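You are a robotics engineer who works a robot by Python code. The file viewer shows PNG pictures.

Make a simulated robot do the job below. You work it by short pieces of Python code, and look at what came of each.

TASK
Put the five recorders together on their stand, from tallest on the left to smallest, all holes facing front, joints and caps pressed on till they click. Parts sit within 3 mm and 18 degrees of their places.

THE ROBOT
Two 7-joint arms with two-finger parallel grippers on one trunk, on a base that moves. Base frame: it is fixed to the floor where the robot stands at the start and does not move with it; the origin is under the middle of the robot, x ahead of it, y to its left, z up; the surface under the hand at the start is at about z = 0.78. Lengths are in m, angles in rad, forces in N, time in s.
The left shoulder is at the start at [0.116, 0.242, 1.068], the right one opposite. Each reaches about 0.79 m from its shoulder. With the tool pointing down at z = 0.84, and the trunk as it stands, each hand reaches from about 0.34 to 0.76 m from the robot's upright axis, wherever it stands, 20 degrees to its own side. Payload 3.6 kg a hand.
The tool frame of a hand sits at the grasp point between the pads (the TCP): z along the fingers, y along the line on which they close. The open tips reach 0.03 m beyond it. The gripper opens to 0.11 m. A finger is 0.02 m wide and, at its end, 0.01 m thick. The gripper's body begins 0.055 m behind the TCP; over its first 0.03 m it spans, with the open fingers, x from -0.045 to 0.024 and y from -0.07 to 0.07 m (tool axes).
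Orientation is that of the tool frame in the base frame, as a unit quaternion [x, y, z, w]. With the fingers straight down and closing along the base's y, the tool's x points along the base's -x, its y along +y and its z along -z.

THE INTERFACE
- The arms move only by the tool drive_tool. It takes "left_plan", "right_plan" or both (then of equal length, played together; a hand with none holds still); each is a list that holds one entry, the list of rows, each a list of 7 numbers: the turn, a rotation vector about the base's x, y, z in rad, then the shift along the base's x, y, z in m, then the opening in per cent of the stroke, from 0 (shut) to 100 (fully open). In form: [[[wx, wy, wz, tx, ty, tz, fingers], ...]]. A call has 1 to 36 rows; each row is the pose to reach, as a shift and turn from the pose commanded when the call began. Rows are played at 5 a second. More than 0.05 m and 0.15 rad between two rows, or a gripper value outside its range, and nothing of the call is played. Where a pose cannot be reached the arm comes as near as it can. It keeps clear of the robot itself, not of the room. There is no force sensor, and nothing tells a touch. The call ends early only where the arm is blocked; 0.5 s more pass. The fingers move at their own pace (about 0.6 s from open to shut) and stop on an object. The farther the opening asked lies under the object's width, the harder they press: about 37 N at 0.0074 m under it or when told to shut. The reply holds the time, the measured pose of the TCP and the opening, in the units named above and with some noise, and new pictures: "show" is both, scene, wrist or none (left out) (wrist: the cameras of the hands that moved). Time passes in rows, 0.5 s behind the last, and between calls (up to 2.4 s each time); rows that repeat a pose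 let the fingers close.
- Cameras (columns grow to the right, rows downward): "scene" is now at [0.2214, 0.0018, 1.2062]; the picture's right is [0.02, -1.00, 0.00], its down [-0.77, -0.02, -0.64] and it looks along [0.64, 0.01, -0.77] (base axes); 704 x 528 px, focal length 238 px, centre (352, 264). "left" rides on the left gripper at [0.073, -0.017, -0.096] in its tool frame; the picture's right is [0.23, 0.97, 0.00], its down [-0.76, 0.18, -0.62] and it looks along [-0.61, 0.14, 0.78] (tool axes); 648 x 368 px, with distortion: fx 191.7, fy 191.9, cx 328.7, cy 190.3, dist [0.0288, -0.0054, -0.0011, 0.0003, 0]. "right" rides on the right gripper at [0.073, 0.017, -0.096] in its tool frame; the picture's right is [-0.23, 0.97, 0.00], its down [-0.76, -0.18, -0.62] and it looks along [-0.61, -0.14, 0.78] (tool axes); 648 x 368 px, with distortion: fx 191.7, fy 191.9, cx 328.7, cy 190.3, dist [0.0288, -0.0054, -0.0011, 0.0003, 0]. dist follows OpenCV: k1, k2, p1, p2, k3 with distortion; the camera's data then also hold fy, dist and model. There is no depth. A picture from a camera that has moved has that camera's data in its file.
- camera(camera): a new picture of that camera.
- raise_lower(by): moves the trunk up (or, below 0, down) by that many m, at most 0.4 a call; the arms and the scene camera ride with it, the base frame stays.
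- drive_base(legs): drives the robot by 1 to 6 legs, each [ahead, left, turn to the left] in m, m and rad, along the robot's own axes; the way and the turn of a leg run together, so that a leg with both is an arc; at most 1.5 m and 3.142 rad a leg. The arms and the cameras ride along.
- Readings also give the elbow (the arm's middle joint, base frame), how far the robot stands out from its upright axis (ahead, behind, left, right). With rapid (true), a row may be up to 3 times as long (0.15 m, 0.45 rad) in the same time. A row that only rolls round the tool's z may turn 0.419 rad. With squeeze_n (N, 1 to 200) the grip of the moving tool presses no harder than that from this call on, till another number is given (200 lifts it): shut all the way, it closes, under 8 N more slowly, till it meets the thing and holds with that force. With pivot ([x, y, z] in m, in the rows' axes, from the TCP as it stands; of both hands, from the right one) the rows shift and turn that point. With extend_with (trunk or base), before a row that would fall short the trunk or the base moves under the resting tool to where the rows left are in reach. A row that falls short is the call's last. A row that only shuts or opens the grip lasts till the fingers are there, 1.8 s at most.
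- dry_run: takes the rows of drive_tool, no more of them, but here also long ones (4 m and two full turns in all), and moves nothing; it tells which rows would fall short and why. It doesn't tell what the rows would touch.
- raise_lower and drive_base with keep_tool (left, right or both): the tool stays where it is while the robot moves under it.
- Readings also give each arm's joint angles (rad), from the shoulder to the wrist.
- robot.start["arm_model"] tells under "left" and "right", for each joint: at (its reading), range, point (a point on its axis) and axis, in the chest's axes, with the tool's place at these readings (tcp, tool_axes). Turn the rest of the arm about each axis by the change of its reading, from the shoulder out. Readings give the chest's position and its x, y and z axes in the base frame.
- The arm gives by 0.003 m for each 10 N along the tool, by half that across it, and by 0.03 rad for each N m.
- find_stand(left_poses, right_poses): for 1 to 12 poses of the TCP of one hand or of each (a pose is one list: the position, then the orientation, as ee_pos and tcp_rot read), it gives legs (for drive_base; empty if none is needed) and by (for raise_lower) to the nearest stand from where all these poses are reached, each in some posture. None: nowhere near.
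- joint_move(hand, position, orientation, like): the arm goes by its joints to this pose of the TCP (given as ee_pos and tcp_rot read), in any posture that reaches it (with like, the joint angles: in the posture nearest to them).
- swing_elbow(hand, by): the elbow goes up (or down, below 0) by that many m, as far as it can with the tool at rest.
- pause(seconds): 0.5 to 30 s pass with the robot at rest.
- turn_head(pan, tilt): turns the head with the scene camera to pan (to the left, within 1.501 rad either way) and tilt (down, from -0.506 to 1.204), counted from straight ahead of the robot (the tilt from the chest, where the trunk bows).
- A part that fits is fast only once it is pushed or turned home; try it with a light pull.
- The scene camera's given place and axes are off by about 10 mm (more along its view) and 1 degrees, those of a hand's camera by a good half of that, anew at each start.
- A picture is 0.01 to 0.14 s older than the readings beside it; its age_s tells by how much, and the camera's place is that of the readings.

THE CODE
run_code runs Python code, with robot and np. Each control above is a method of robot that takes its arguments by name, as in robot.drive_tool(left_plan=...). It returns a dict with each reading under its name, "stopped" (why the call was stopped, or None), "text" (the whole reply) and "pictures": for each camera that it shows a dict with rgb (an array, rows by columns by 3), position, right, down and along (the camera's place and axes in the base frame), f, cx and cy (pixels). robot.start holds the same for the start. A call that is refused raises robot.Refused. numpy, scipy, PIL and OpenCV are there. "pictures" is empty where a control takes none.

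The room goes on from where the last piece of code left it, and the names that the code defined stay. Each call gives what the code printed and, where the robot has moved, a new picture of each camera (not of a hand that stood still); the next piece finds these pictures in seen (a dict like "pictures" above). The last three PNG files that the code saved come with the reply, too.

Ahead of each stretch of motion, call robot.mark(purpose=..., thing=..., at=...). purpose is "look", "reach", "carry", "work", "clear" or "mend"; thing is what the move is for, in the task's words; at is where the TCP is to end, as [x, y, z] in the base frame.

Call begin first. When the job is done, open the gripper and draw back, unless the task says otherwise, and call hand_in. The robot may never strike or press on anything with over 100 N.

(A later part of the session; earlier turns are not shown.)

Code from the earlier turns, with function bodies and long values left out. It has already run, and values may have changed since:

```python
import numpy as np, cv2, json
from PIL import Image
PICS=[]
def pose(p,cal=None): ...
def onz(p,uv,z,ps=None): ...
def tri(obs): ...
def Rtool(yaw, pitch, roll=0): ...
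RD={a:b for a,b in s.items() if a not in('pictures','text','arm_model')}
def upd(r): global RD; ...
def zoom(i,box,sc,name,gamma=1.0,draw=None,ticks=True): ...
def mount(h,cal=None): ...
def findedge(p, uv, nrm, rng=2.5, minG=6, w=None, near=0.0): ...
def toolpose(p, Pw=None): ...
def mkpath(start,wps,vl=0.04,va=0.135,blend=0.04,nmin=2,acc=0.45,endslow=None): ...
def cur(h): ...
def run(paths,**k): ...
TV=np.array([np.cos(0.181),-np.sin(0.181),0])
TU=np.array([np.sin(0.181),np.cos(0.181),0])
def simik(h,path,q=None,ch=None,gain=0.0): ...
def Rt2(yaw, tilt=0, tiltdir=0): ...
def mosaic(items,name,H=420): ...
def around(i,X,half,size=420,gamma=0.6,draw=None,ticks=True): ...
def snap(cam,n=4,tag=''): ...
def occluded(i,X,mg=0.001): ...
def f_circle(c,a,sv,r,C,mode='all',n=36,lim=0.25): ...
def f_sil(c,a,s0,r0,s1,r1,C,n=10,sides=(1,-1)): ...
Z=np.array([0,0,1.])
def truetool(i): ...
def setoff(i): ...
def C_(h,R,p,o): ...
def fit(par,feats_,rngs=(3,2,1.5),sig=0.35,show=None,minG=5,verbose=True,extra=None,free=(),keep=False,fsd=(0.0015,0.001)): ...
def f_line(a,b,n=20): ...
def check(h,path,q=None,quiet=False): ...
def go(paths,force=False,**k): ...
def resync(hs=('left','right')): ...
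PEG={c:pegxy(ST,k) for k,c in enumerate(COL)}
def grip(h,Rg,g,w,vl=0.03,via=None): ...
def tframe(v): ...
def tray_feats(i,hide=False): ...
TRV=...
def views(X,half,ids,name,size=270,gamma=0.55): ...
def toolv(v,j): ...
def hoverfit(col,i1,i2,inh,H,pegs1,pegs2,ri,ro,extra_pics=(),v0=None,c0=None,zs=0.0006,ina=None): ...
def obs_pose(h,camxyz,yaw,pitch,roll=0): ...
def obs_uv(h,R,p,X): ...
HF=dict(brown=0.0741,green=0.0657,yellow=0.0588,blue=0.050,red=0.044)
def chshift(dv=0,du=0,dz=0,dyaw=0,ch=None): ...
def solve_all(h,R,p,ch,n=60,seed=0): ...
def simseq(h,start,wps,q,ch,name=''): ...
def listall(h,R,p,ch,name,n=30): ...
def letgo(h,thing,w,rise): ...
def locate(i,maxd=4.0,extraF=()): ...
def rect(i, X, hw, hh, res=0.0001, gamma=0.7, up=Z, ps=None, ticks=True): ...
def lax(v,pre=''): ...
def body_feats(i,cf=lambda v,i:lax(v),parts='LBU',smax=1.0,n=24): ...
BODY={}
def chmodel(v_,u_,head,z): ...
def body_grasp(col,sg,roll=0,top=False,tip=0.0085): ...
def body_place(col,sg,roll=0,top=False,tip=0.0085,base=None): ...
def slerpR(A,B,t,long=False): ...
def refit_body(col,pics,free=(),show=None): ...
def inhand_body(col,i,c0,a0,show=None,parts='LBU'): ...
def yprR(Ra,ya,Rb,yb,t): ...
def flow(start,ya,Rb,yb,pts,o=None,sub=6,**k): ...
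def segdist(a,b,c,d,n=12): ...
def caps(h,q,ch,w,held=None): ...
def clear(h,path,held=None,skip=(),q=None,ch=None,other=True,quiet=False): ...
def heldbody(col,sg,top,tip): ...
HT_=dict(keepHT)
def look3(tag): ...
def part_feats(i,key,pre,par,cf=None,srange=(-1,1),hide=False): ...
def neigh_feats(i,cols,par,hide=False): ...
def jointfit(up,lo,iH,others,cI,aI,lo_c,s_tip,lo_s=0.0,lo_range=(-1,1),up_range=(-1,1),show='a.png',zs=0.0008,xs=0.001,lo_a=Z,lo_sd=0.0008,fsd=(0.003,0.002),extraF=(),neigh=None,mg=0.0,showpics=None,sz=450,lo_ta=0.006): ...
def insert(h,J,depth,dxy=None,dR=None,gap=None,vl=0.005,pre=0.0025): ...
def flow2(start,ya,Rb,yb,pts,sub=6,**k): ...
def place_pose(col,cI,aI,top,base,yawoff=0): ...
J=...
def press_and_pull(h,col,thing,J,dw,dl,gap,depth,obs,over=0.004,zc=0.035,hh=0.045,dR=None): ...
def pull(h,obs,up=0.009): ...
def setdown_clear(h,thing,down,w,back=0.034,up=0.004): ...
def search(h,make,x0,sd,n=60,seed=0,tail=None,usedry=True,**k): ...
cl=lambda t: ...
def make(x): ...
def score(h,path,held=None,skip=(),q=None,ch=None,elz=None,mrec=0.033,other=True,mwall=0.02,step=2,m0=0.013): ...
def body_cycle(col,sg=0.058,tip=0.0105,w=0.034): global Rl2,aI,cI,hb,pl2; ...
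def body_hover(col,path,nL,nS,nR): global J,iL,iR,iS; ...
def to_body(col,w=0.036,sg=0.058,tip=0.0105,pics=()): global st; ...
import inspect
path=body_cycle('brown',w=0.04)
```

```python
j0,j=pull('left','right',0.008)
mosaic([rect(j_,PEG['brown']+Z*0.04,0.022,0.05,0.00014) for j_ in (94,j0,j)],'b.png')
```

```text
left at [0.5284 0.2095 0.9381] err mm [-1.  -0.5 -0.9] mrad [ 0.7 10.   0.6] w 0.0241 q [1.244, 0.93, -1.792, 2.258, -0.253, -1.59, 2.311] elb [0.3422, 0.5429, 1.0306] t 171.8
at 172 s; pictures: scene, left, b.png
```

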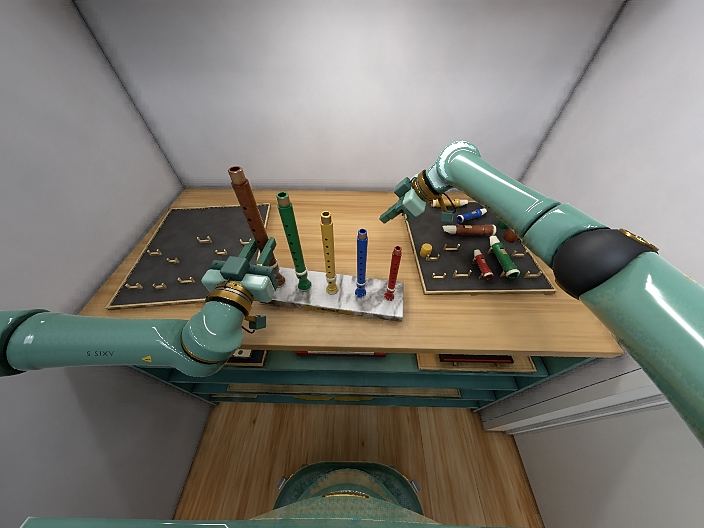

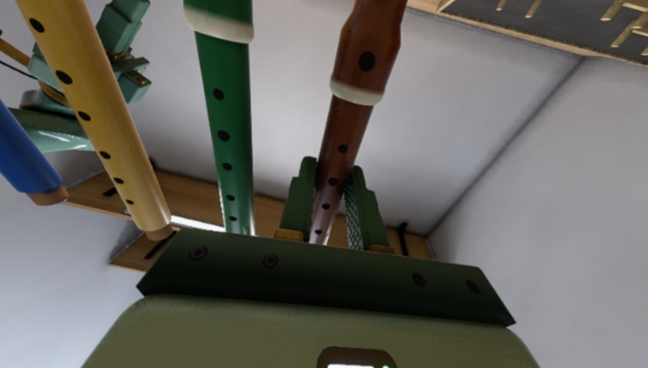

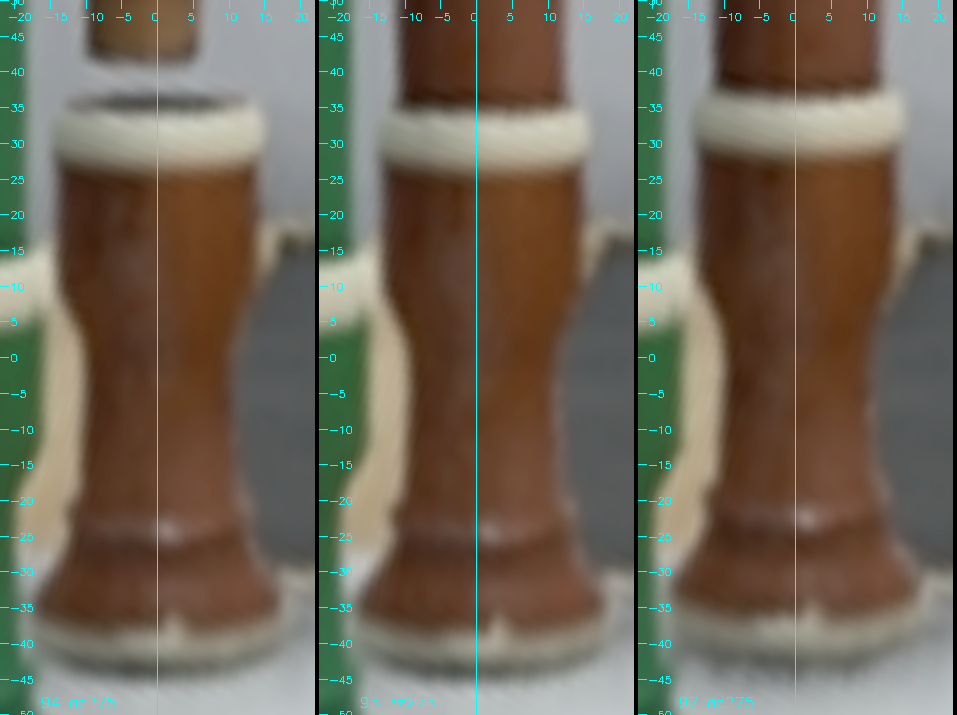

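```python
setdown_clear('left','brown middle joint',0.004,0.04,0.036,0.005)
HT_['brown']=HF['brown']+BODY['brown']['L']+BODY['brown']['t1']; print(HT_)
ids=look3('bodies done')
for i,p in enumerate(PICS): print(i,p['cam'],p['tag'],np.round(pose(p)[1],3),end=' | ')
```

```text
left n 6 wall {'elbow': 0.087, 'wrist': 0.371, 'j6': 0.318, 'cam': 0.402} zmin 0.824 ikerr 0.0002 lim 0.15 qend [ 1.19  0.97 -1.81  2.36 -0.3  -1.67  2.31] elb [0.329 0.555 1.025]
left at [0.4949 0.2215 0.9408] err mm [-0.1  0.5  0.9] mrad [2.  2.3 1.4] w 0.0399 q [1.197, 0.977, -1.826, 2.363, -0.295, -1.679, 2.325] elb [0.3255, 0.5545, 1.0254] t 173.6
{'brown': np.float64(0.2897129977857519), 'green': np.float64(0.2556011999104182), 'yellow': np.float64(0.22674419368254134), 'blue': np.float64(0.19391044912910962), 'red': np.float64(0.16676829158532053)}
[98, 99, 100]
0 scene start [ 0.221 -0.007  1.206] | 1 right start [ 0.372 -0.187  1.132] | 2 left start [0.328 0.151 1.171] | 3 scene base1 [0.329 0.107 1.206] | 4 right base1 [ 0.445 -0.098  1.131] | 5 left base1 [0.462 0.242 1.171] | 6 left way [0.721 0.488 1.1  ] | 7 left pre brown foot [0.909 0.534 1.058] | 8 scene pre brown foot [0.327 0.106 1.206] | 9 left grip brown foot [0.922 0.534 0.992] | 10 scene grip brown foot [0.327 0.106 1.206] | 11 left hover brown foot [0.571 0.253 1.07 ] | 12 scene hover brown foot [0.328 0.106 1.205] | 13 right hover brown foot [ 0.443 -0.098  1.133] | 14 left set brown foot [0.566 0.256 1.006] | 15 scene set brown foot [0.325 0.106 1.208] | 16 left pre green foot [0.568 0.543 1.015] | 17 scene pre green foot [0.328 0.106 1.205] | 18 left pre green foot [0.568 0.543 1.014] | 19 left pre green foot [0.569 0.544 1.014] | 20 scene base2 [0.306 0.06  1.23 ] | 21 left hover green foot [0.608 0.129 1.032] | 22 scene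 hover green foot [0.303 0.061 1.237] | 23 left set green foot [0.605 0.159 0.981] | 24 scene set green foot [0.302 0.06  1.237] | 25 left press green foot [0.605 0.16  0.98 ] | 26 scene press green foot [0.301 0.06  1.237] | 27 left pre yellow foot [0.707 0.56  0.996] | 28 scene pre yellow foot [0.303 0.06  1.236] | 29 left grip yellow foot [0.758 0.584 0.96 ] | 30 left hover yellow foot [0.422 0.077 1.027] | 31 scene hover yellow foot [0.304 0.06  1.235] | 32 left set yellow foot [0.421 0.081 0.974] | 33 scene set yellow foot [0.304 0.06  1.235] | 34 left pre blue foot [0.691 0.365 0.99 ] | 35 scene pre blue foot [0.304 0.06  1.234] | 36 right right tray view [ 0.497 -0.245  1.019] | 37 left pre blue foot [0.691 0.365 0.991] | 38 left hover blue foot [0.566 0.004 1.015] | 39 scene hover blue foot [0.303 0.06  1.236] | 40 right hover blue foot [ 0.489 -0.263  0.931] | 41 left set blue foot [ 0.565 -0.004  0.968] | 42 scene set blue foot [0.303 0.06  1.236] | 43 right set blue foot [ 0.49  -0.263  0.932] | 44 left pre red foot [0.859 0.524 1.001] | 45 scene pre red foot [0.304 0.06  1.235] | 46 left hover red foot [ 0.503 -0.027  1.02 ] | 47 scene hover red foot [0.302 0.06  1.237] | 48 right hover red foot [ 0.491 -0.262  0.93 ] | 49 left set red foot [ 0.503 -0.023  0.978] | 50 scene set red foot [0.302 0.061 1.237] | 51 right set red foot [ 0.491 -0.262  0.93 ] | 52 left pre blue body [0.8   0.424 0.963] | 53 scene pre blue body [0.341 0.053 1.163] | 54 left grip blue body [0.827 0.426 0.916] | 55 left hover blue body [0.381 0.073 0.996] | 56 scene hover blue body [0.175 0.084 1.277] | 57 right hover blue body [ 0.49  -0.263  0.931] | 58 left insert blue body [0.379 0.075 0.981] | 59 scene insert blue body [0.173 0.084 1.279] | 60 right insert blue body [ 0.489 -0.262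  0.931] | 61 left pull blue body [0.381 0.074 0.988] | 62 scene pull blue body [0.174 0.084 1.279] | 63 right pull blue body [ 0.489 -0.262  0.931] | 64 left after blue body [0.344 0.09  0.983] | 65 left pre red body [0.56  0.352 0.97 ] | 66 left grip red body [0.56  0.351 0.921] | 67 left hover red body [0.356 0.001 0.981] | 68 scene hover red body [0.174 0.083 1.279] | 69 right hover red body [ 0.49  -0.262  0.93 ] | 70 right press red middle joint [ 0.49  -0.262  0.93 ] | 71 left press red middle joint [ 0.357 -0.002  0.964] | 72 right pull [ 0.49  -0.262  0.93 ] | 73 left pre yellow body [0.555 0.536 0.969] | 74 left grip yellow body [0.553 0.538 0.925] | 75 left hover yellow body [0.388 0.09  0.857] | 76 scene hover yellow body [0.175 0.083 1.278] | 77 right hover yellow body [ 0.578 -0.186  0.93 ] | 78 right press yellow middle joint [ 0.578 -0.186  0.93 ] | 79 left press yellow middle joint [0.387 0.094 0.837] | 80 right pull [ 0.578 -0.186  0.93 ] | 81 left pull [0.387 0.094 0.844] | 82 left pre green body [0.539 0.291 0.971] | 83 left grip green body [0.538 0.294 0.921] | 84 left hover green body [0.407 0.156 0.866] | 85 scene hover green body [0.174 0.084 1.28 ] | 86 right hover green body [ 0.578 -0.185  0.93 ] | 87 right press green middle joint [ 0.578 -0.185  0.93 ] | 88 left press green middle joint [0.412 0.158 0.844] | 89 right pull [ 0.578 -0.185  0.93 ] | 90 left pre brown body [0.547 0.414 0.973] | 91 left grip brown body [0.545 0.415 0.924] | 92 left hover brown body [0.428 0.221 0.878] | 93 scene hover brown body [0.174 0.083 1.279] | 94 right hover brown body [ 0.578 -0.186  0.93 ] | 95 right press brown middle joint [ 0.578 -0.186  0.93 ] | 96 left press brown middle joint [0.432 0.221 0.854] | 97 right pull [ 0.578 -0.186  0.93 ] | 98 left bodies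 done [0.397 0.233 0.86 ] | 99 scene bodies done [0.175 0.084 1.279] | 100 right bodies done [ 0.579 -0.187  0.931] |
at 174 s; pictures: scene, left
```

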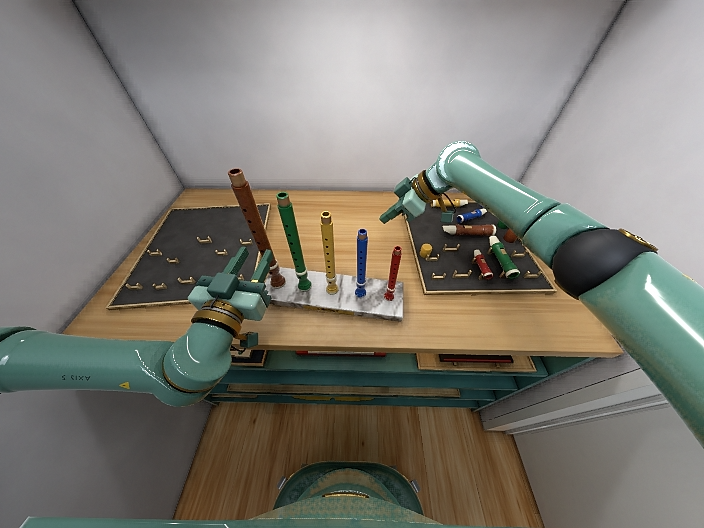

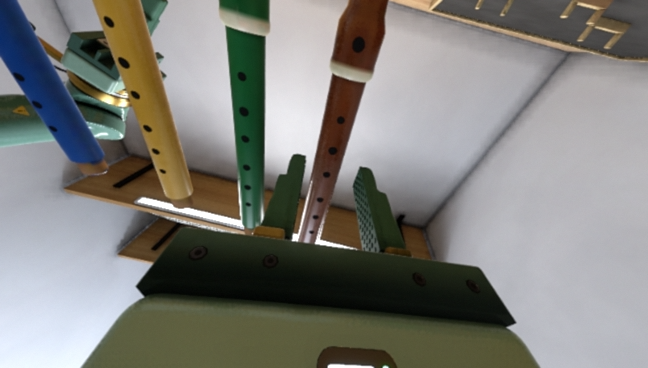

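```python
Xc=np.array([0.62,-0.34,0.80])
def big(i,sc=2,g=0.65): 
    p=PICS[i]; return zoom(i,(0,0,p['rgb'].shape[1],p['rgb'].shape[0]),sc,None,g)
Image.fromarray(big(36)).save('a.png'); Image.fromarray(big(4)).save('b.png')
mosaic([around(53,Xc,0.2,700),around(20,Xc,0.2,700)],'c.png')
```

```text
at 174 s; pictures: a.png, b.png, c.png
```

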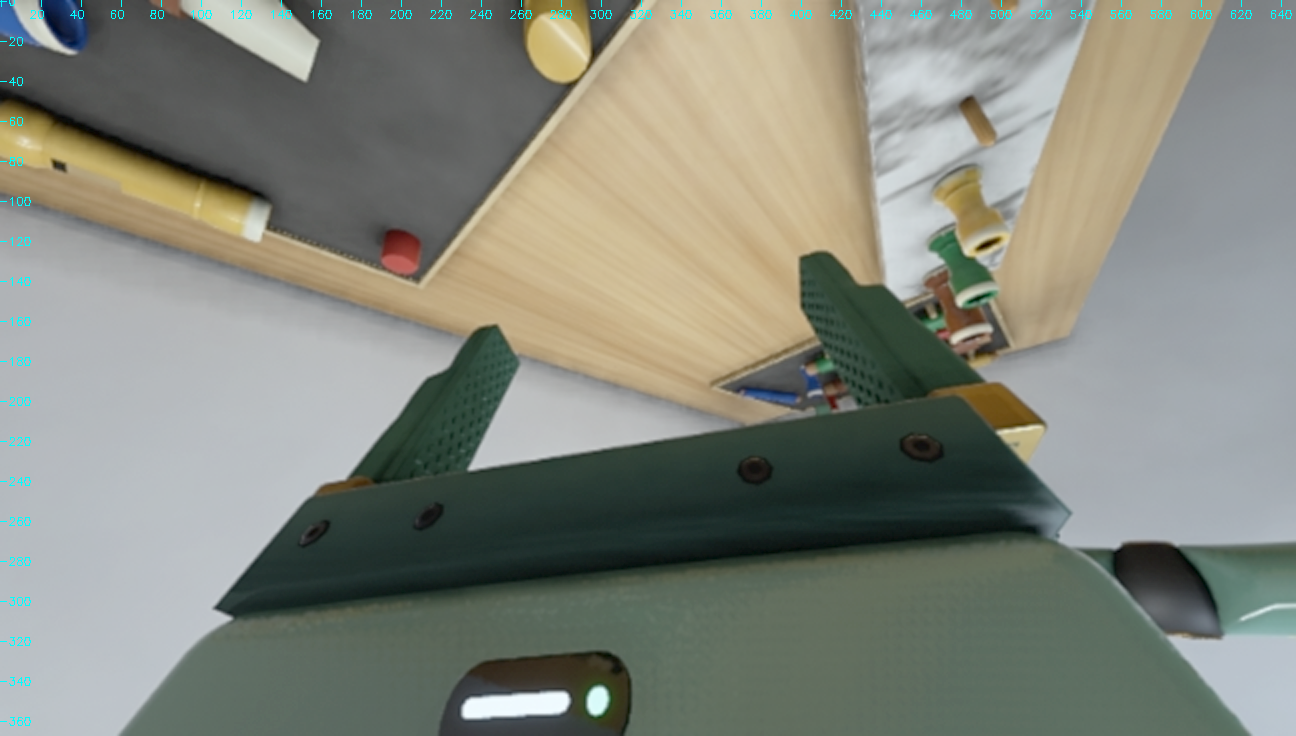

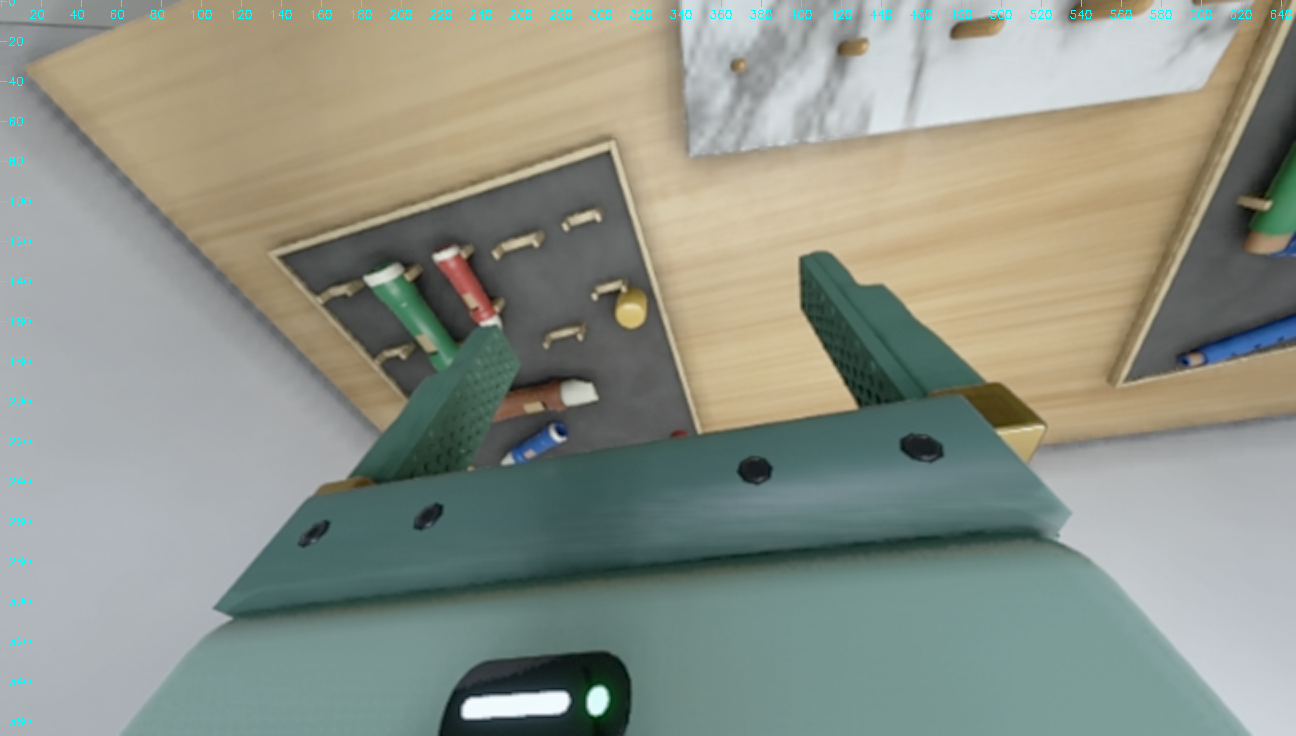

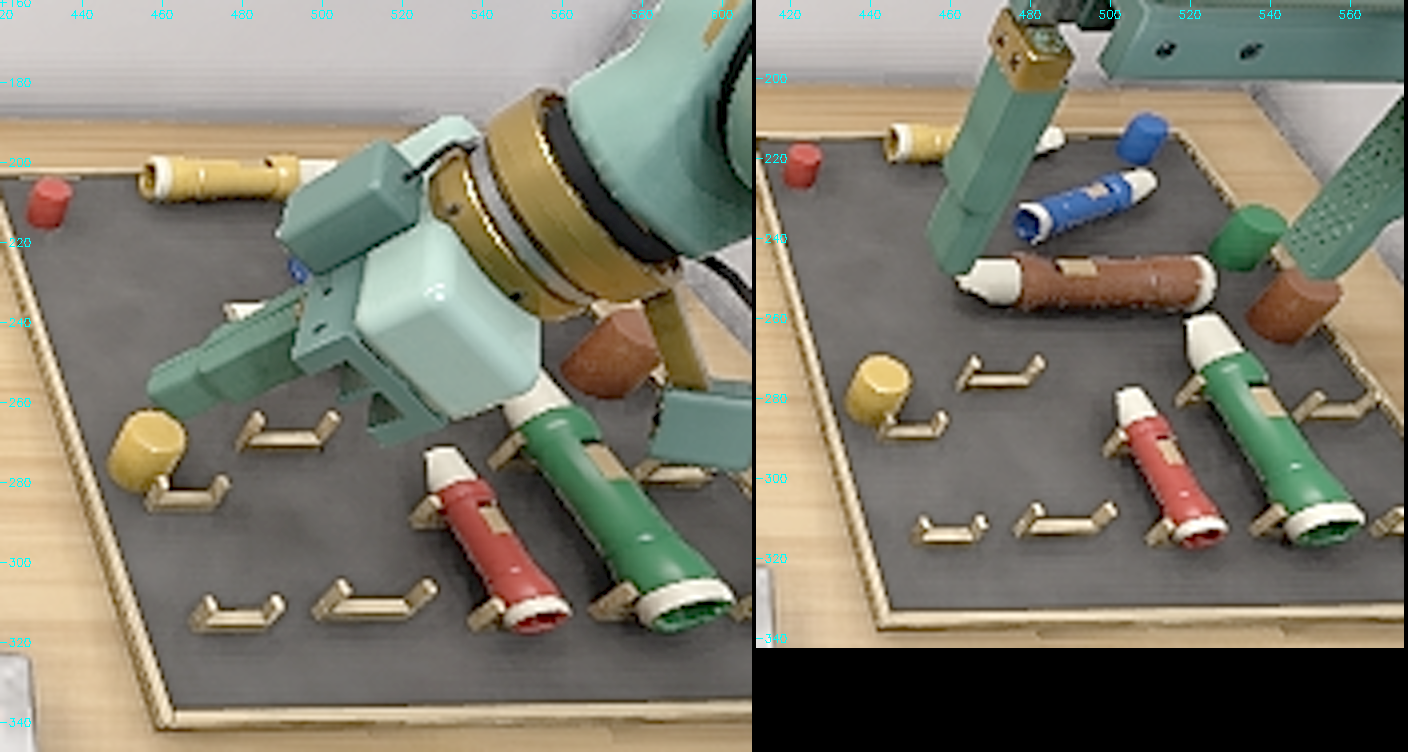

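```python
HD0={'red':((0.471,-0.302),(0.560,-0.316)),'green':((0.462,-0.361),(0.597,-0.383)),'brown':((0.632,-0.418),(0.660,-0.265)),'blue':((0.698,-0.335),(0.730,-0.444)),'yellow':((0.782,-0.278),(0.774,-0.400))}
ids_=[0,1,3,4,20,22,36,40,53,99]
for n,col in enumerate(('green','brown','yellow')):
    X=np.r_[np.mean(HD0[col],0),0.805]
    views(X,0.095,ids_,'abc'[n]+'.png',size=350,gamma=0.7)
```

```text
at 174 s; pictures: a.png, b.png, c.png
```

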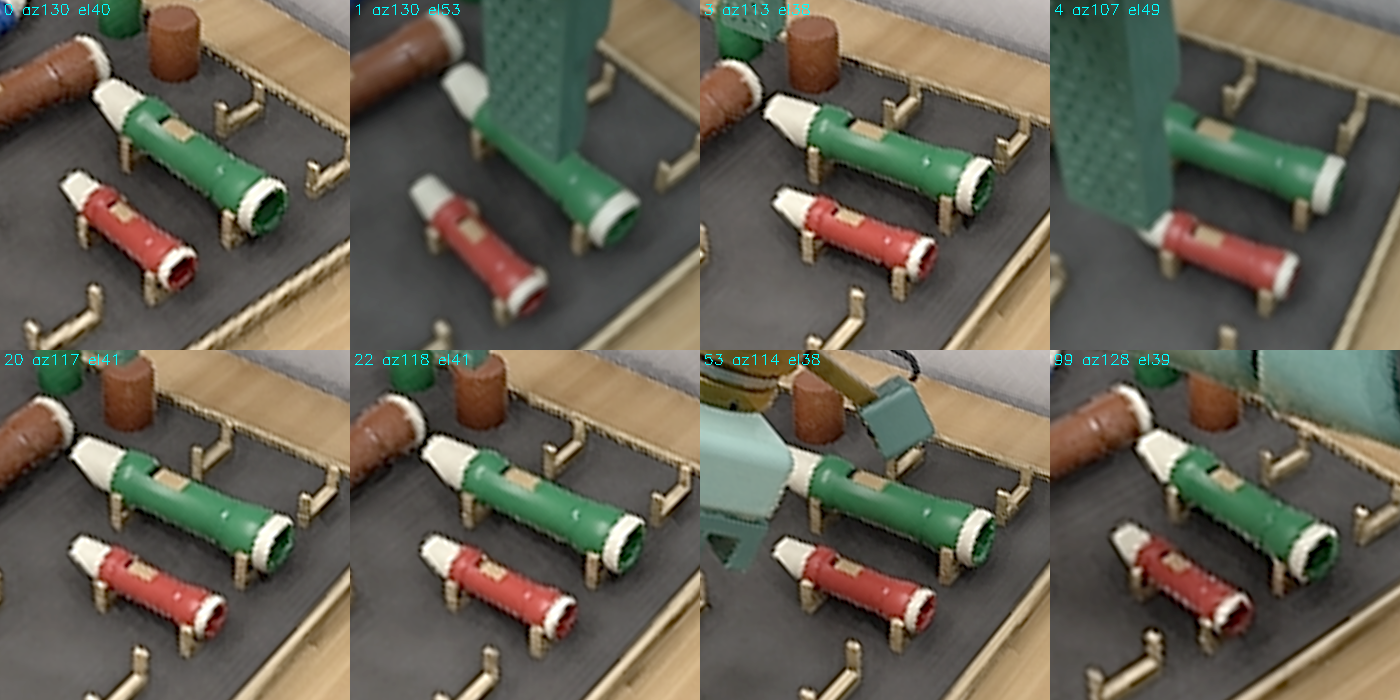

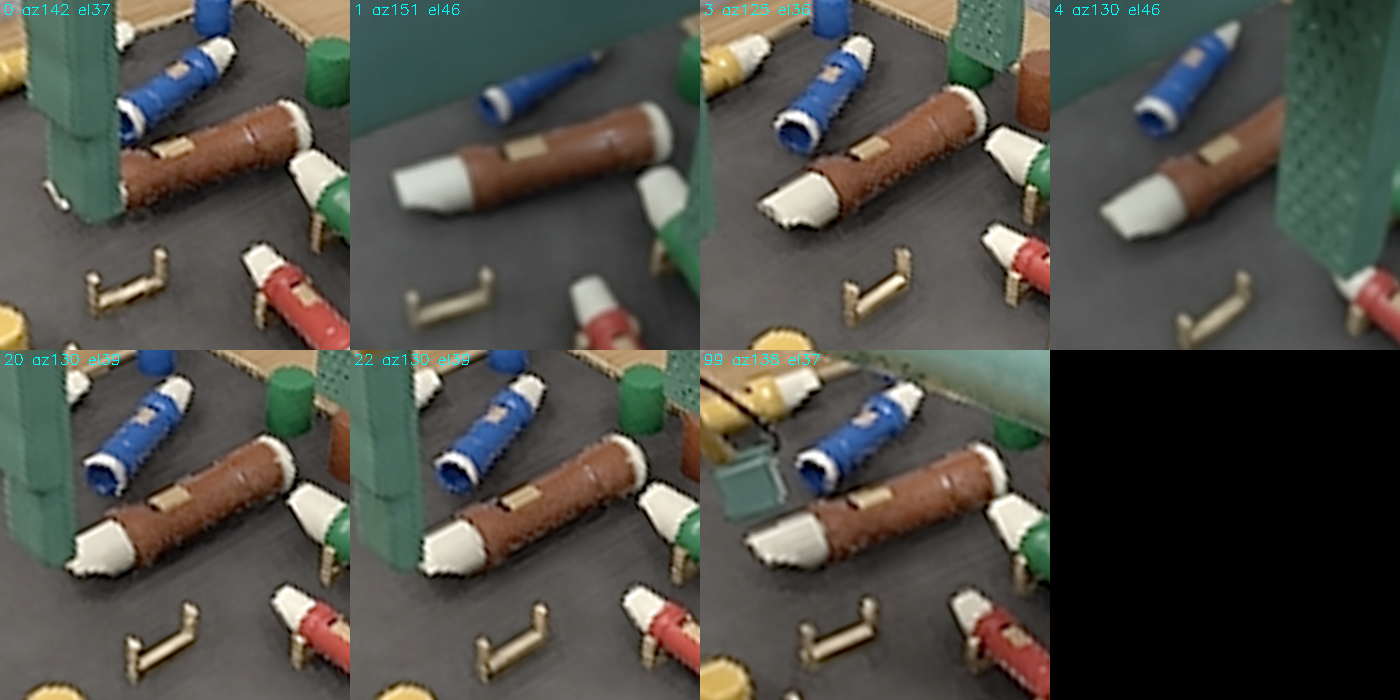

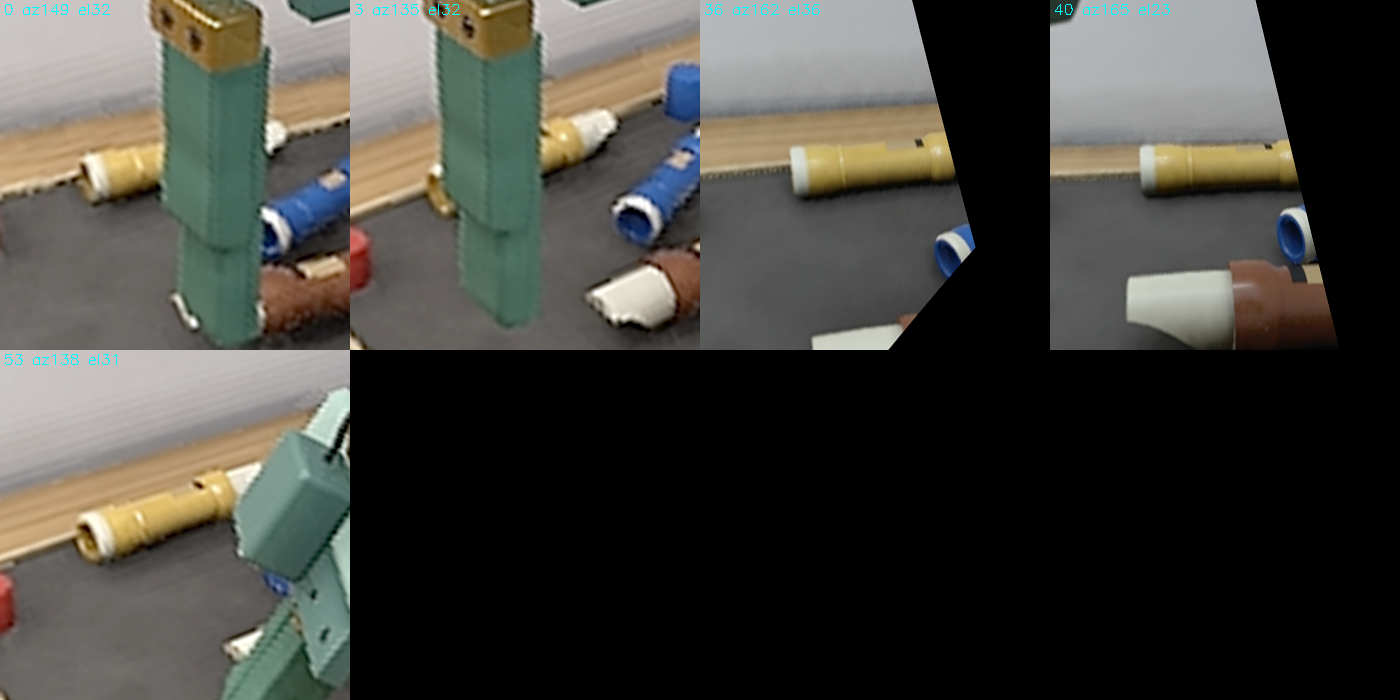

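```python
print({k:v for k,v in RD.items()})
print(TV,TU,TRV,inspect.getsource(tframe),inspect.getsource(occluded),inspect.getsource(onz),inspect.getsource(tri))
Image.fromarray(big(40)).save('a.png')
mosaic([zoom(40,(0,0,260,150),5,None,0.65)],'b.png')
mosaic([zoom(36,(0,0,320,150),4,None,0.65)],'c.png')
```

```text
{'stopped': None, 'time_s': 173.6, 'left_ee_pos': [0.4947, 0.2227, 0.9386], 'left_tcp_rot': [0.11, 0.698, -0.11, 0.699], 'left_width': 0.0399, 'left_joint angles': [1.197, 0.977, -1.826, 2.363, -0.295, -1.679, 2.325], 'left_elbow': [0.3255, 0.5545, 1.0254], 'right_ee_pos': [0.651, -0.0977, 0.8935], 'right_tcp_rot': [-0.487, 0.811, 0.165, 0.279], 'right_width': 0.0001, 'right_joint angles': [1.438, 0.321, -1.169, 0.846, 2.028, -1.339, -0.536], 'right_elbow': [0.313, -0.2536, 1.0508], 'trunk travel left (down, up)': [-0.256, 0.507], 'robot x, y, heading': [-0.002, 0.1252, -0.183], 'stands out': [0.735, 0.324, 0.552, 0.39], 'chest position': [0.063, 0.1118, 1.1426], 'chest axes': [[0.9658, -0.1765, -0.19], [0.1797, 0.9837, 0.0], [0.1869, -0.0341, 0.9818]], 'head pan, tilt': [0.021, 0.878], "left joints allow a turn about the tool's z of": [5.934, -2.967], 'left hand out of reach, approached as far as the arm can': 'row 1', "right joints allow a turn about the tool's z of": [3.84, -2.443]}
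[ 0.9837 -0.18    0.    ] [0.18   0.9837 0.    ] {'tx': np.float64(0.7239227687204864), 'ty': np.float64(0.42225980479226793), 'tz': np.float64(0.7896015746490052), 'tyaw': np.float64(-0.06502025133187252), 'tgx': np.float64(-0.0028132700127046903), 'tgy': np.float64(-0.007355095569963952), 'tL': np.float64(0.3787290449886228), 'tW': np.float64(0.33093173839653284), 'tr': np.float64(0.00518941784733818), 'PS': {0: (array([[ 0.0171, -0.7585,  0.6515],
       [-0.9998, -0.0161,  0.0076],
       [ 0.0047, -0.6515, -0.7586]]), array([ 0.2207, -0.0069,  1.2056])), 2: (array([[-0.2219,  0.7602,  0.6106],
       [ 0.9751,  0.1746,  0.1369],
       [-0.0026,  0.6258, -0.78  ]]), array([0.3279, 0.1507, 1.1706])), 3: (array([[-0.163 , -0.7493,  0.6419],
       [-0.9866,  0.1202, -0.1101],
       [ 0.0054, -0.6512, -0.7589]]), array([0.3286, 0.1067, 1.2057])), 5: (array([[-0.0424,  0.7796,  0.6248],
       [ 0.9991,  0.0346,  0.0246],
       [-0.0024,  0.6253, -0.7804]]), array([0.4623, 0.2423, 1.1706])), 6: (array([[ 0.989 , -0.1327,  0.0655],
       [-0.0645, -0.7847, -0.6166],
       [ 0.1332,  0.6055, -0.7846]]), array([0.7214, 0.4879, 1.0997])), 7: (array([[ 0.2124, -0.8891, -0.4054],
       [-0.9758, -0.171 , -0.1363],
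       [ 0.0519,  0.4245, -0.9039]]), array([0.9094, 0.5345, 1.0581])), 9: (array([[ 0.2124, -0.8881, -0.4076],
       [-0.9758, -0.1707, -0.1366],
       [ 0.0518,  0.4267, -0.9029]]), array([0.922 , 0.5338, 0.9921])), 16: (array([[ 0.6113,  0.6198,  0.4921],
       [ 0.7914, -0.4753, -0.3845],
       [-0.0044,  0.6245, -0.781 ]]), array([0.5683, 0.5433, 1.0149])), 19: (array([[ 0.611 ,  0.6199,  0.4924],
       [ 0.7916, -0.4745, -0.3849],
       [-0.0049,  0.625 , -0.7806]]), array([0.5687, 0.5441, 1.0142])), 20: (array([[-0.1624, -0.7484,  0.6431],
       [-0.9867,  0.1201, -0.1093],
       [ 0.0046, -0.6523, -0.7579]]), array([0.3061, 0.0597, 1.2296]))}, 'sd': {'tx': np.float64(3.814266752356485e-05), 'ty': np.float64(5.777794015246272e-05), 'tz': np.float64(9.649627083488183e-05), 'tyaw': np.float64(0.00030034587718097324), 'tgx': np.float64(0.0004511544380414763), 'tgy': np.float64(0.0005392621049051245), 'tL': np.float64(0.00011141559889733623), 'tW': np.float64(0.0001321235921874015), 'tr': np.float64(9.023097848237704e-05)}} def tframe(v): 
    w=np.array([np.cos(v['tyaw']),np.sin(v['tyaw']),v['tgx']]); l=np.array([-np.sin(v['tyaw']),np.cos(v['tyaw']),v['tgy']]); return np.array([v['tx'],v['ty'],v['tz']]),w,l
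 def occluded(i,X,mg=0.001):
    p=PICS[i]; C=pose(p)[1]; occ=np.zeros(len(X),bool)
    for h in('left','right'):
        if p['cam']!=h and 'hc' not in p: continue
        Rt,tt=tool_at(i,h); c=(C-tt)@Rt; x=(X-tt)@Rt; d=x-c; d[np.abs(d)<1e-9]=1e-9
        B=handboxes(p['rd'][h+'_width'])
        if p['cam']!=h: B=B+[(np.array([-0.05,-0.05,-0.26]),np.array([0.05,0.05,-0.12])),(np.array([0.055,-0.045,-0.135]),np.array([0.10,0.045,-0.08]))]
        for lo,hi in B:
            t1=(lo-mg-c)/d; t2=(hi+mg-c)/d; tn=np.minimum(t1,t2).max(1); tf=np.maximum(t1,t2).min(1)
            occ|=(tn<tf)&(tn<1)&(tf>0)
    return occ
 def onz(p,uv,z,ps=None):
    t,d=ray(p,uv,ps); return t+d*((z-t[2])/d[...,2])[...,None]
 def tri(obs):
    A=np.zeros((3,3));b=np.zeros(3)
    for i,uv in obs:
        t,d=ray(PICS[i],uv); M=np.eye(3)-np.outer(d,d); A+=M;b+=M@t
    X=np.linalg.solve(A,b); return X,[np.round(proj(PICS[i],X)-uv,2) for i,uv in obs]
at 174 s; pictures: a.png, b.png, c.png
```

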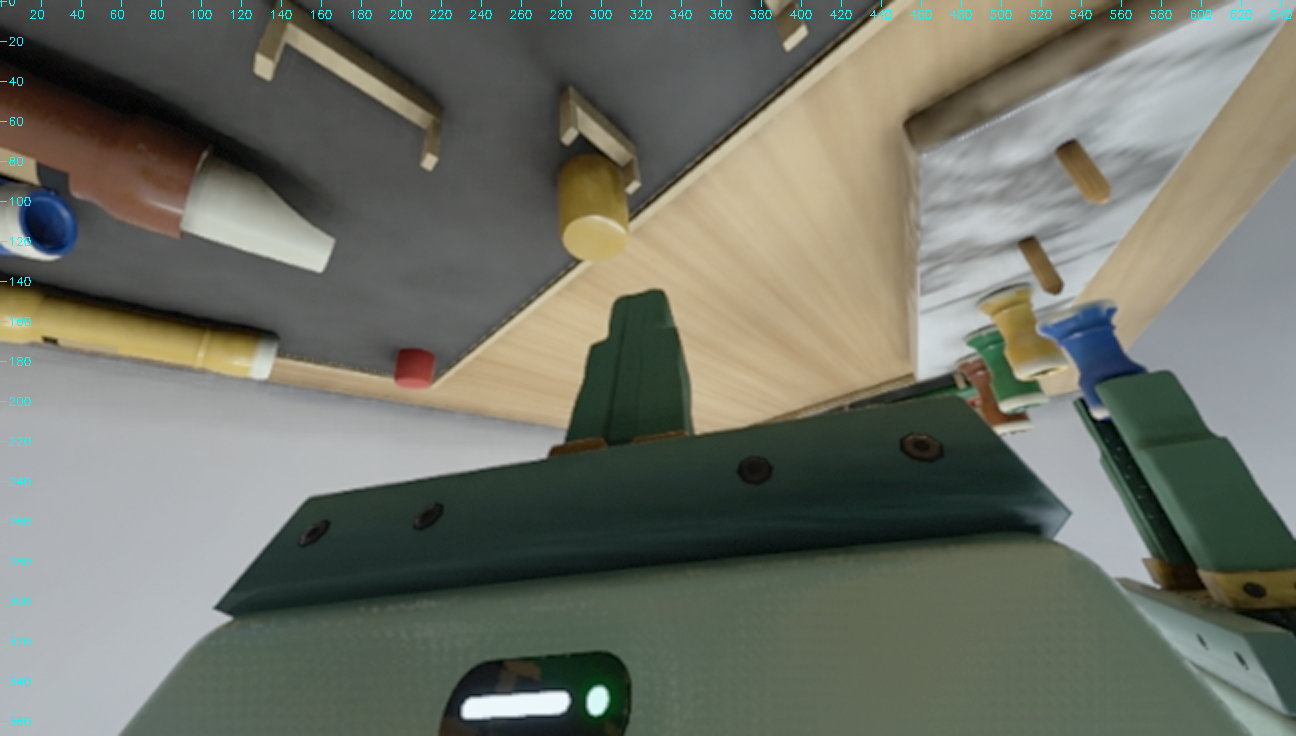

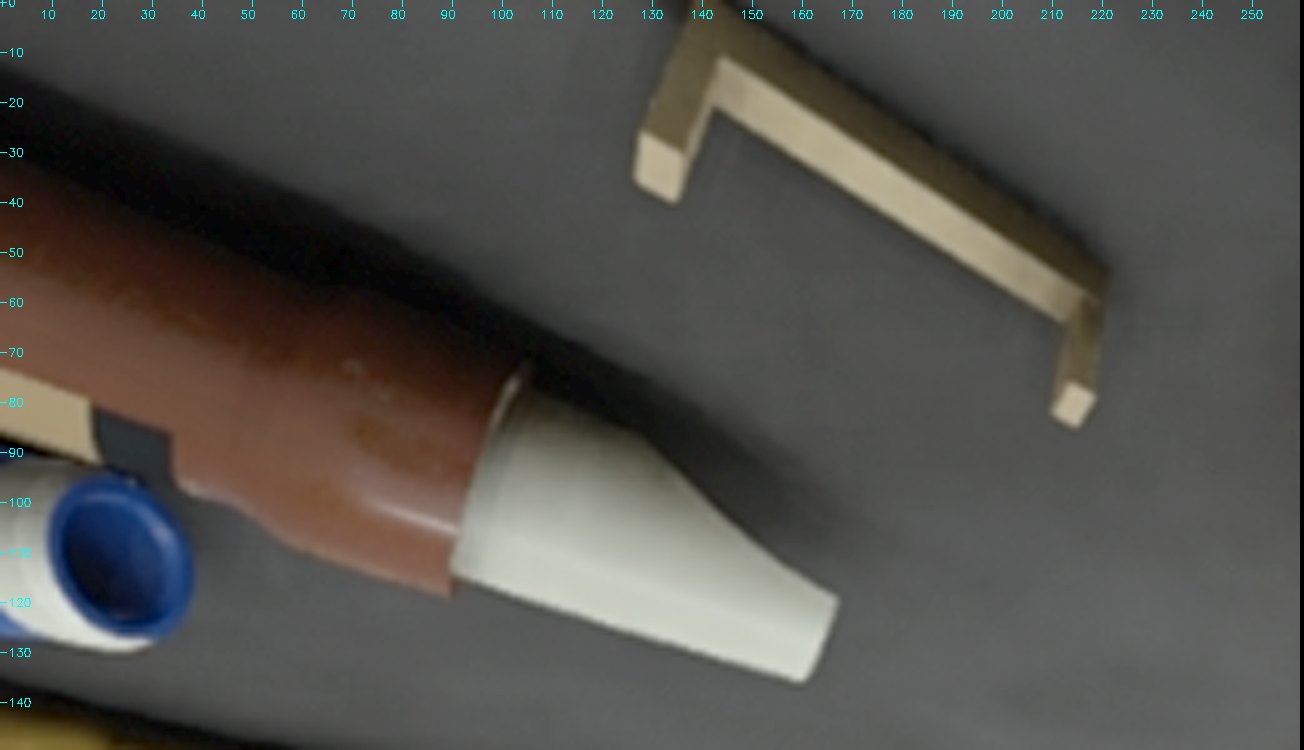

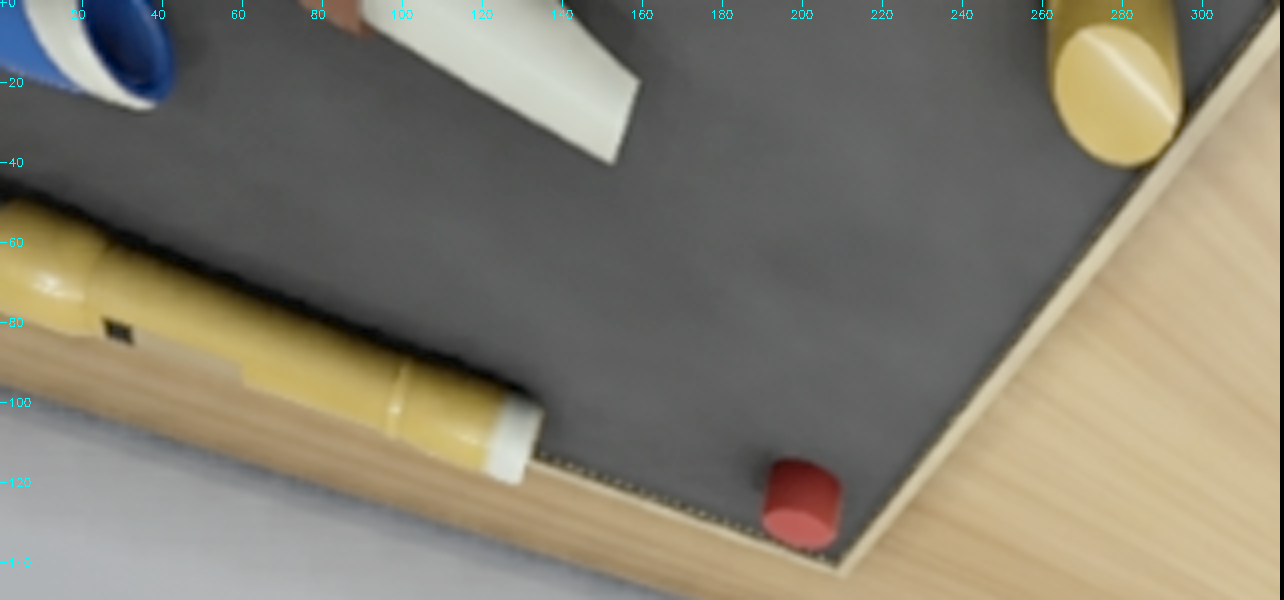

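```python
cs=[onz(PICS[4],np.array([306,70.]),0.789),onz(PICS[4],np.array([136,126.]),0.789),onz(PICS[36],np.array([209,143.]),0.789),onz(PICS[20],np.array([518,213.]),0.789),onz(PICS[20],np.array([442.5,336.]),0.789)]
print(np.round(cs,4))
TRVL=dict(TRV)
c4=np.array(cs[:4]); ctr=c4.mean(0); w_=(c4[2]-c4[0]+c4[3]-c4[1])/2; l_=(c4[0]-c4[1]+c4[2]-c4[3])/2
print(ctr,np.linalg.norm(w_),np.linalg.norm(l_),np.degrees(np.arctan2(w_[1],w_[0])),np.degrees(np.arctan2(l_[1],l_[0]))-90)
TRV=dict(tx=ctr[0],ty=ctr[1],tz=0.789,tyaw=np.arctan2(l_[1],l_[0])-np.pi/2,tgx=0,tgy=0,tL=np.linalg.norm(w_),tW=np.linalg.norm(l_),tr=0.0052)
print([(i,'fix' in PICS[i]) for i in (0,1,3,4,20,22,36,40,43,48,53,99,57,69)])
TP=[0,1,3,4,20,36,40,53,99,48]
for it,rg in enumerate([(5,4,3),(2,1.5)]):
    par={k:(TRV[k],sd) for k,sd in dict(tx=.004,ty=.004,tz=.0005,tyaw=.02,tgx=.002,tgy=.002,tL=.005,tW=.005,tr=.0002).items()}
    v=fit(par,sum([tray_feats(i) for i in TP],[]),rngs=rg,show=('a.png',480,[4,20,36]),free=(1,4,36,40,48) if it else (),fsd=(0.003,0.0015))
    TRV={k:v[k] for k in TRV}
```

```text
[[ 0.4678 -0.1498  0.789 ]
 [ 0.4224 -0.4706  0.789 ]
 [ 0.8426 -0.206   0.789 ]
 [ 0.7981 -0.5301  0.789 ]
 [ 0.469  -0.1479  0.789 ]]
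[ 0.6327 -0.3391  0.789 ] 0.37966340514665303 0.3255910455091598 -8.764690056403012 -7.935127676501523
[(0, True), (1, True), (3, True), (4, True), (20, True), (22, True), (36, False), (40, False), (43, False), (48, True), (53, False), (99, False), (57, True), (69, True)]
tx=0.6303(0.2) ty=-0.3362(0.2) tz=0.7905(0.2) tyaw=-0.1464(0.4) tgx=-0.0002(0.6) tgy=-0.0064(0.8) tL=0.3753(0.4) tW=0.3223(0.3) tr=0.0042(0.2)
 res {0: (88, 0.22), 1: (48, 0.2), 3: (90, 0.12), 4: (54, 0.2), 20: (87, 0.09), 36: (26, 1.13), 40: (35, 0.52), 53: (70, 0.09), 99: (69, 0.22), 48: (32, 0.6)}
tx=0.6299(0.3) ty=-0.3360(0.3) tz=0.7909(0.3) tyaw=-0.1458(0.5) tgx=0.0003(0.8) tgy=-0.0039(1.1) tL=0.3747(0.5) tW=0.3229(0.4) tr=0.0043(0.2)
 res {0: (82, 0.09), 1: (48, 0.09), 3: (83, 0.1), 4: (54, 0.04), 20: (84, 0.11), 36: (28, 0.08), 40: (33, 0.06), 53: (68, 0.09), 99: (65, 0.2), 48: (28, 0.08)}
 pert {1: [np.float64(-0.6), np.float64(0.1), np.float64(-0.4), np.float64(0.3), np.float64(-0.7), np.float64(-0.6)], 4: [np.float64(-0.6), np.float64(-0.1), np.float64(-0.1), np.float64(-0.0), np.float64(0.0), np.float64(0.4)], 36: [np.float64(-0.1), np.float64(-1.5), np.float64(0.3), np.float64(0.2), np.float64(-1.0), np.float64(0.2)], 40: [np.float64(-3.1), np.float64(3.4), np.float64(-0.1), np.float64(-0.1), np.float64(1.5), np.float64(0.3)], 48: [np.float64(0.7), np.float64(-0.5), np.float64(-0.6), np.float64(0.3), np.float64(0.8), np.float64(1.2)]}
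at 174 s; pictures: a.png
```

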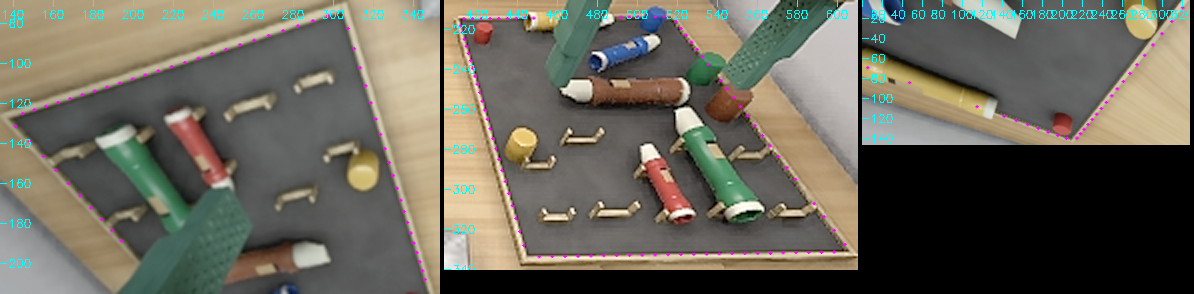

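```python
v=fit({k:(TRV[k],sd) for k,sd in dict(tx=.002,ty=.002,tz=.0005,tyaw=.002,tgx=.001,tgy=.001,tL=.002,tW=.002,tr=.0002).items()},sum([tray_feats(i) for i in TP],[]),rngs=(2,1.5),free=(36,40,53,99,48),keep=True,fsd=(0.003,0.0015)); TRV={k:v[k] for k in TRV}
HEAD={}
for col,(a,b) in HD0.items():
    a,b=np.array(a),np.array(b); d=b-a
    HEAD[col]=dict(x=a[0],y=a[1],z={'red':0.804,'green':0.808,'brown':0.804,'blue':0.800,'yellow':0.801}[col],yaw=np.arctan2(d[1],d[0]),pit=0.,L=np.linalg.norm(d))
def hview(col,i,res=0.00022,hw=0.028):
    v=HEAD[col]; c,a=lax(v); return rect(i,c+a*v['L']/2,hw,v['L']/2+0.012,res,up=a)
mosaic([hview('yellow',36),hview('yellow',40),hview('yellow',53),hview('brown',40),hview('brown',20)],'a.png')
mosaic([hview('green',20),hview('green',4),hview('green',3),hview('red',53),hview('red',4)],'b.png')
```

```text
tx=0.6295(0.2) ty=-0.3355(0.2) tz=0.7912(0.2) tyaw=-0.1458(0.5) tgx=0.0007(0.7) tgy=-0.0034(0.8) tL=0.3744(0.5) tW=0.3230(0.3) tr=0.0045(0.2)
 res {0: (80, 0.11), 1: (48, 0.16), 3: (83, 0.09), 4: (54, 0.05), 20: (85, 0.11), 36: (27, 0.07), 40: (33, 0.06), 53: (68, 0.05), 99: (66, 0.07), 48: (26, 0.09)}
 pert {36: [np.float64(0.1), np.float64(-1.4), np.float64(0.6), np.float64(0.3), np.float64(-0.5), np.float64(0.3)], 40: [np.float64(-2.5), np.float64(3.4), np.float64(0.2), np.float64(-0.2), np.float64(2.0), np.float64(0.5)], 53: [np.float64(0.3), np.float64(0.9), np.float64(-0.0), np.float64(0.7), np.float64(-0.2), np.float64(-0.0)], 99: [np.float64(-0.4), np.float64(-1.1), np.float64(-0.1), np.float64(-1.4), np.float64(0.6), np.float64(-0.1)], 48: [np.float64(1.1), np.float64(-0.6), np.float64(-0.1), np.float64(0.3), np.float64(1.3), np.float64(1.3)]}
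at 174 s; pictures: a.png, b.png
```

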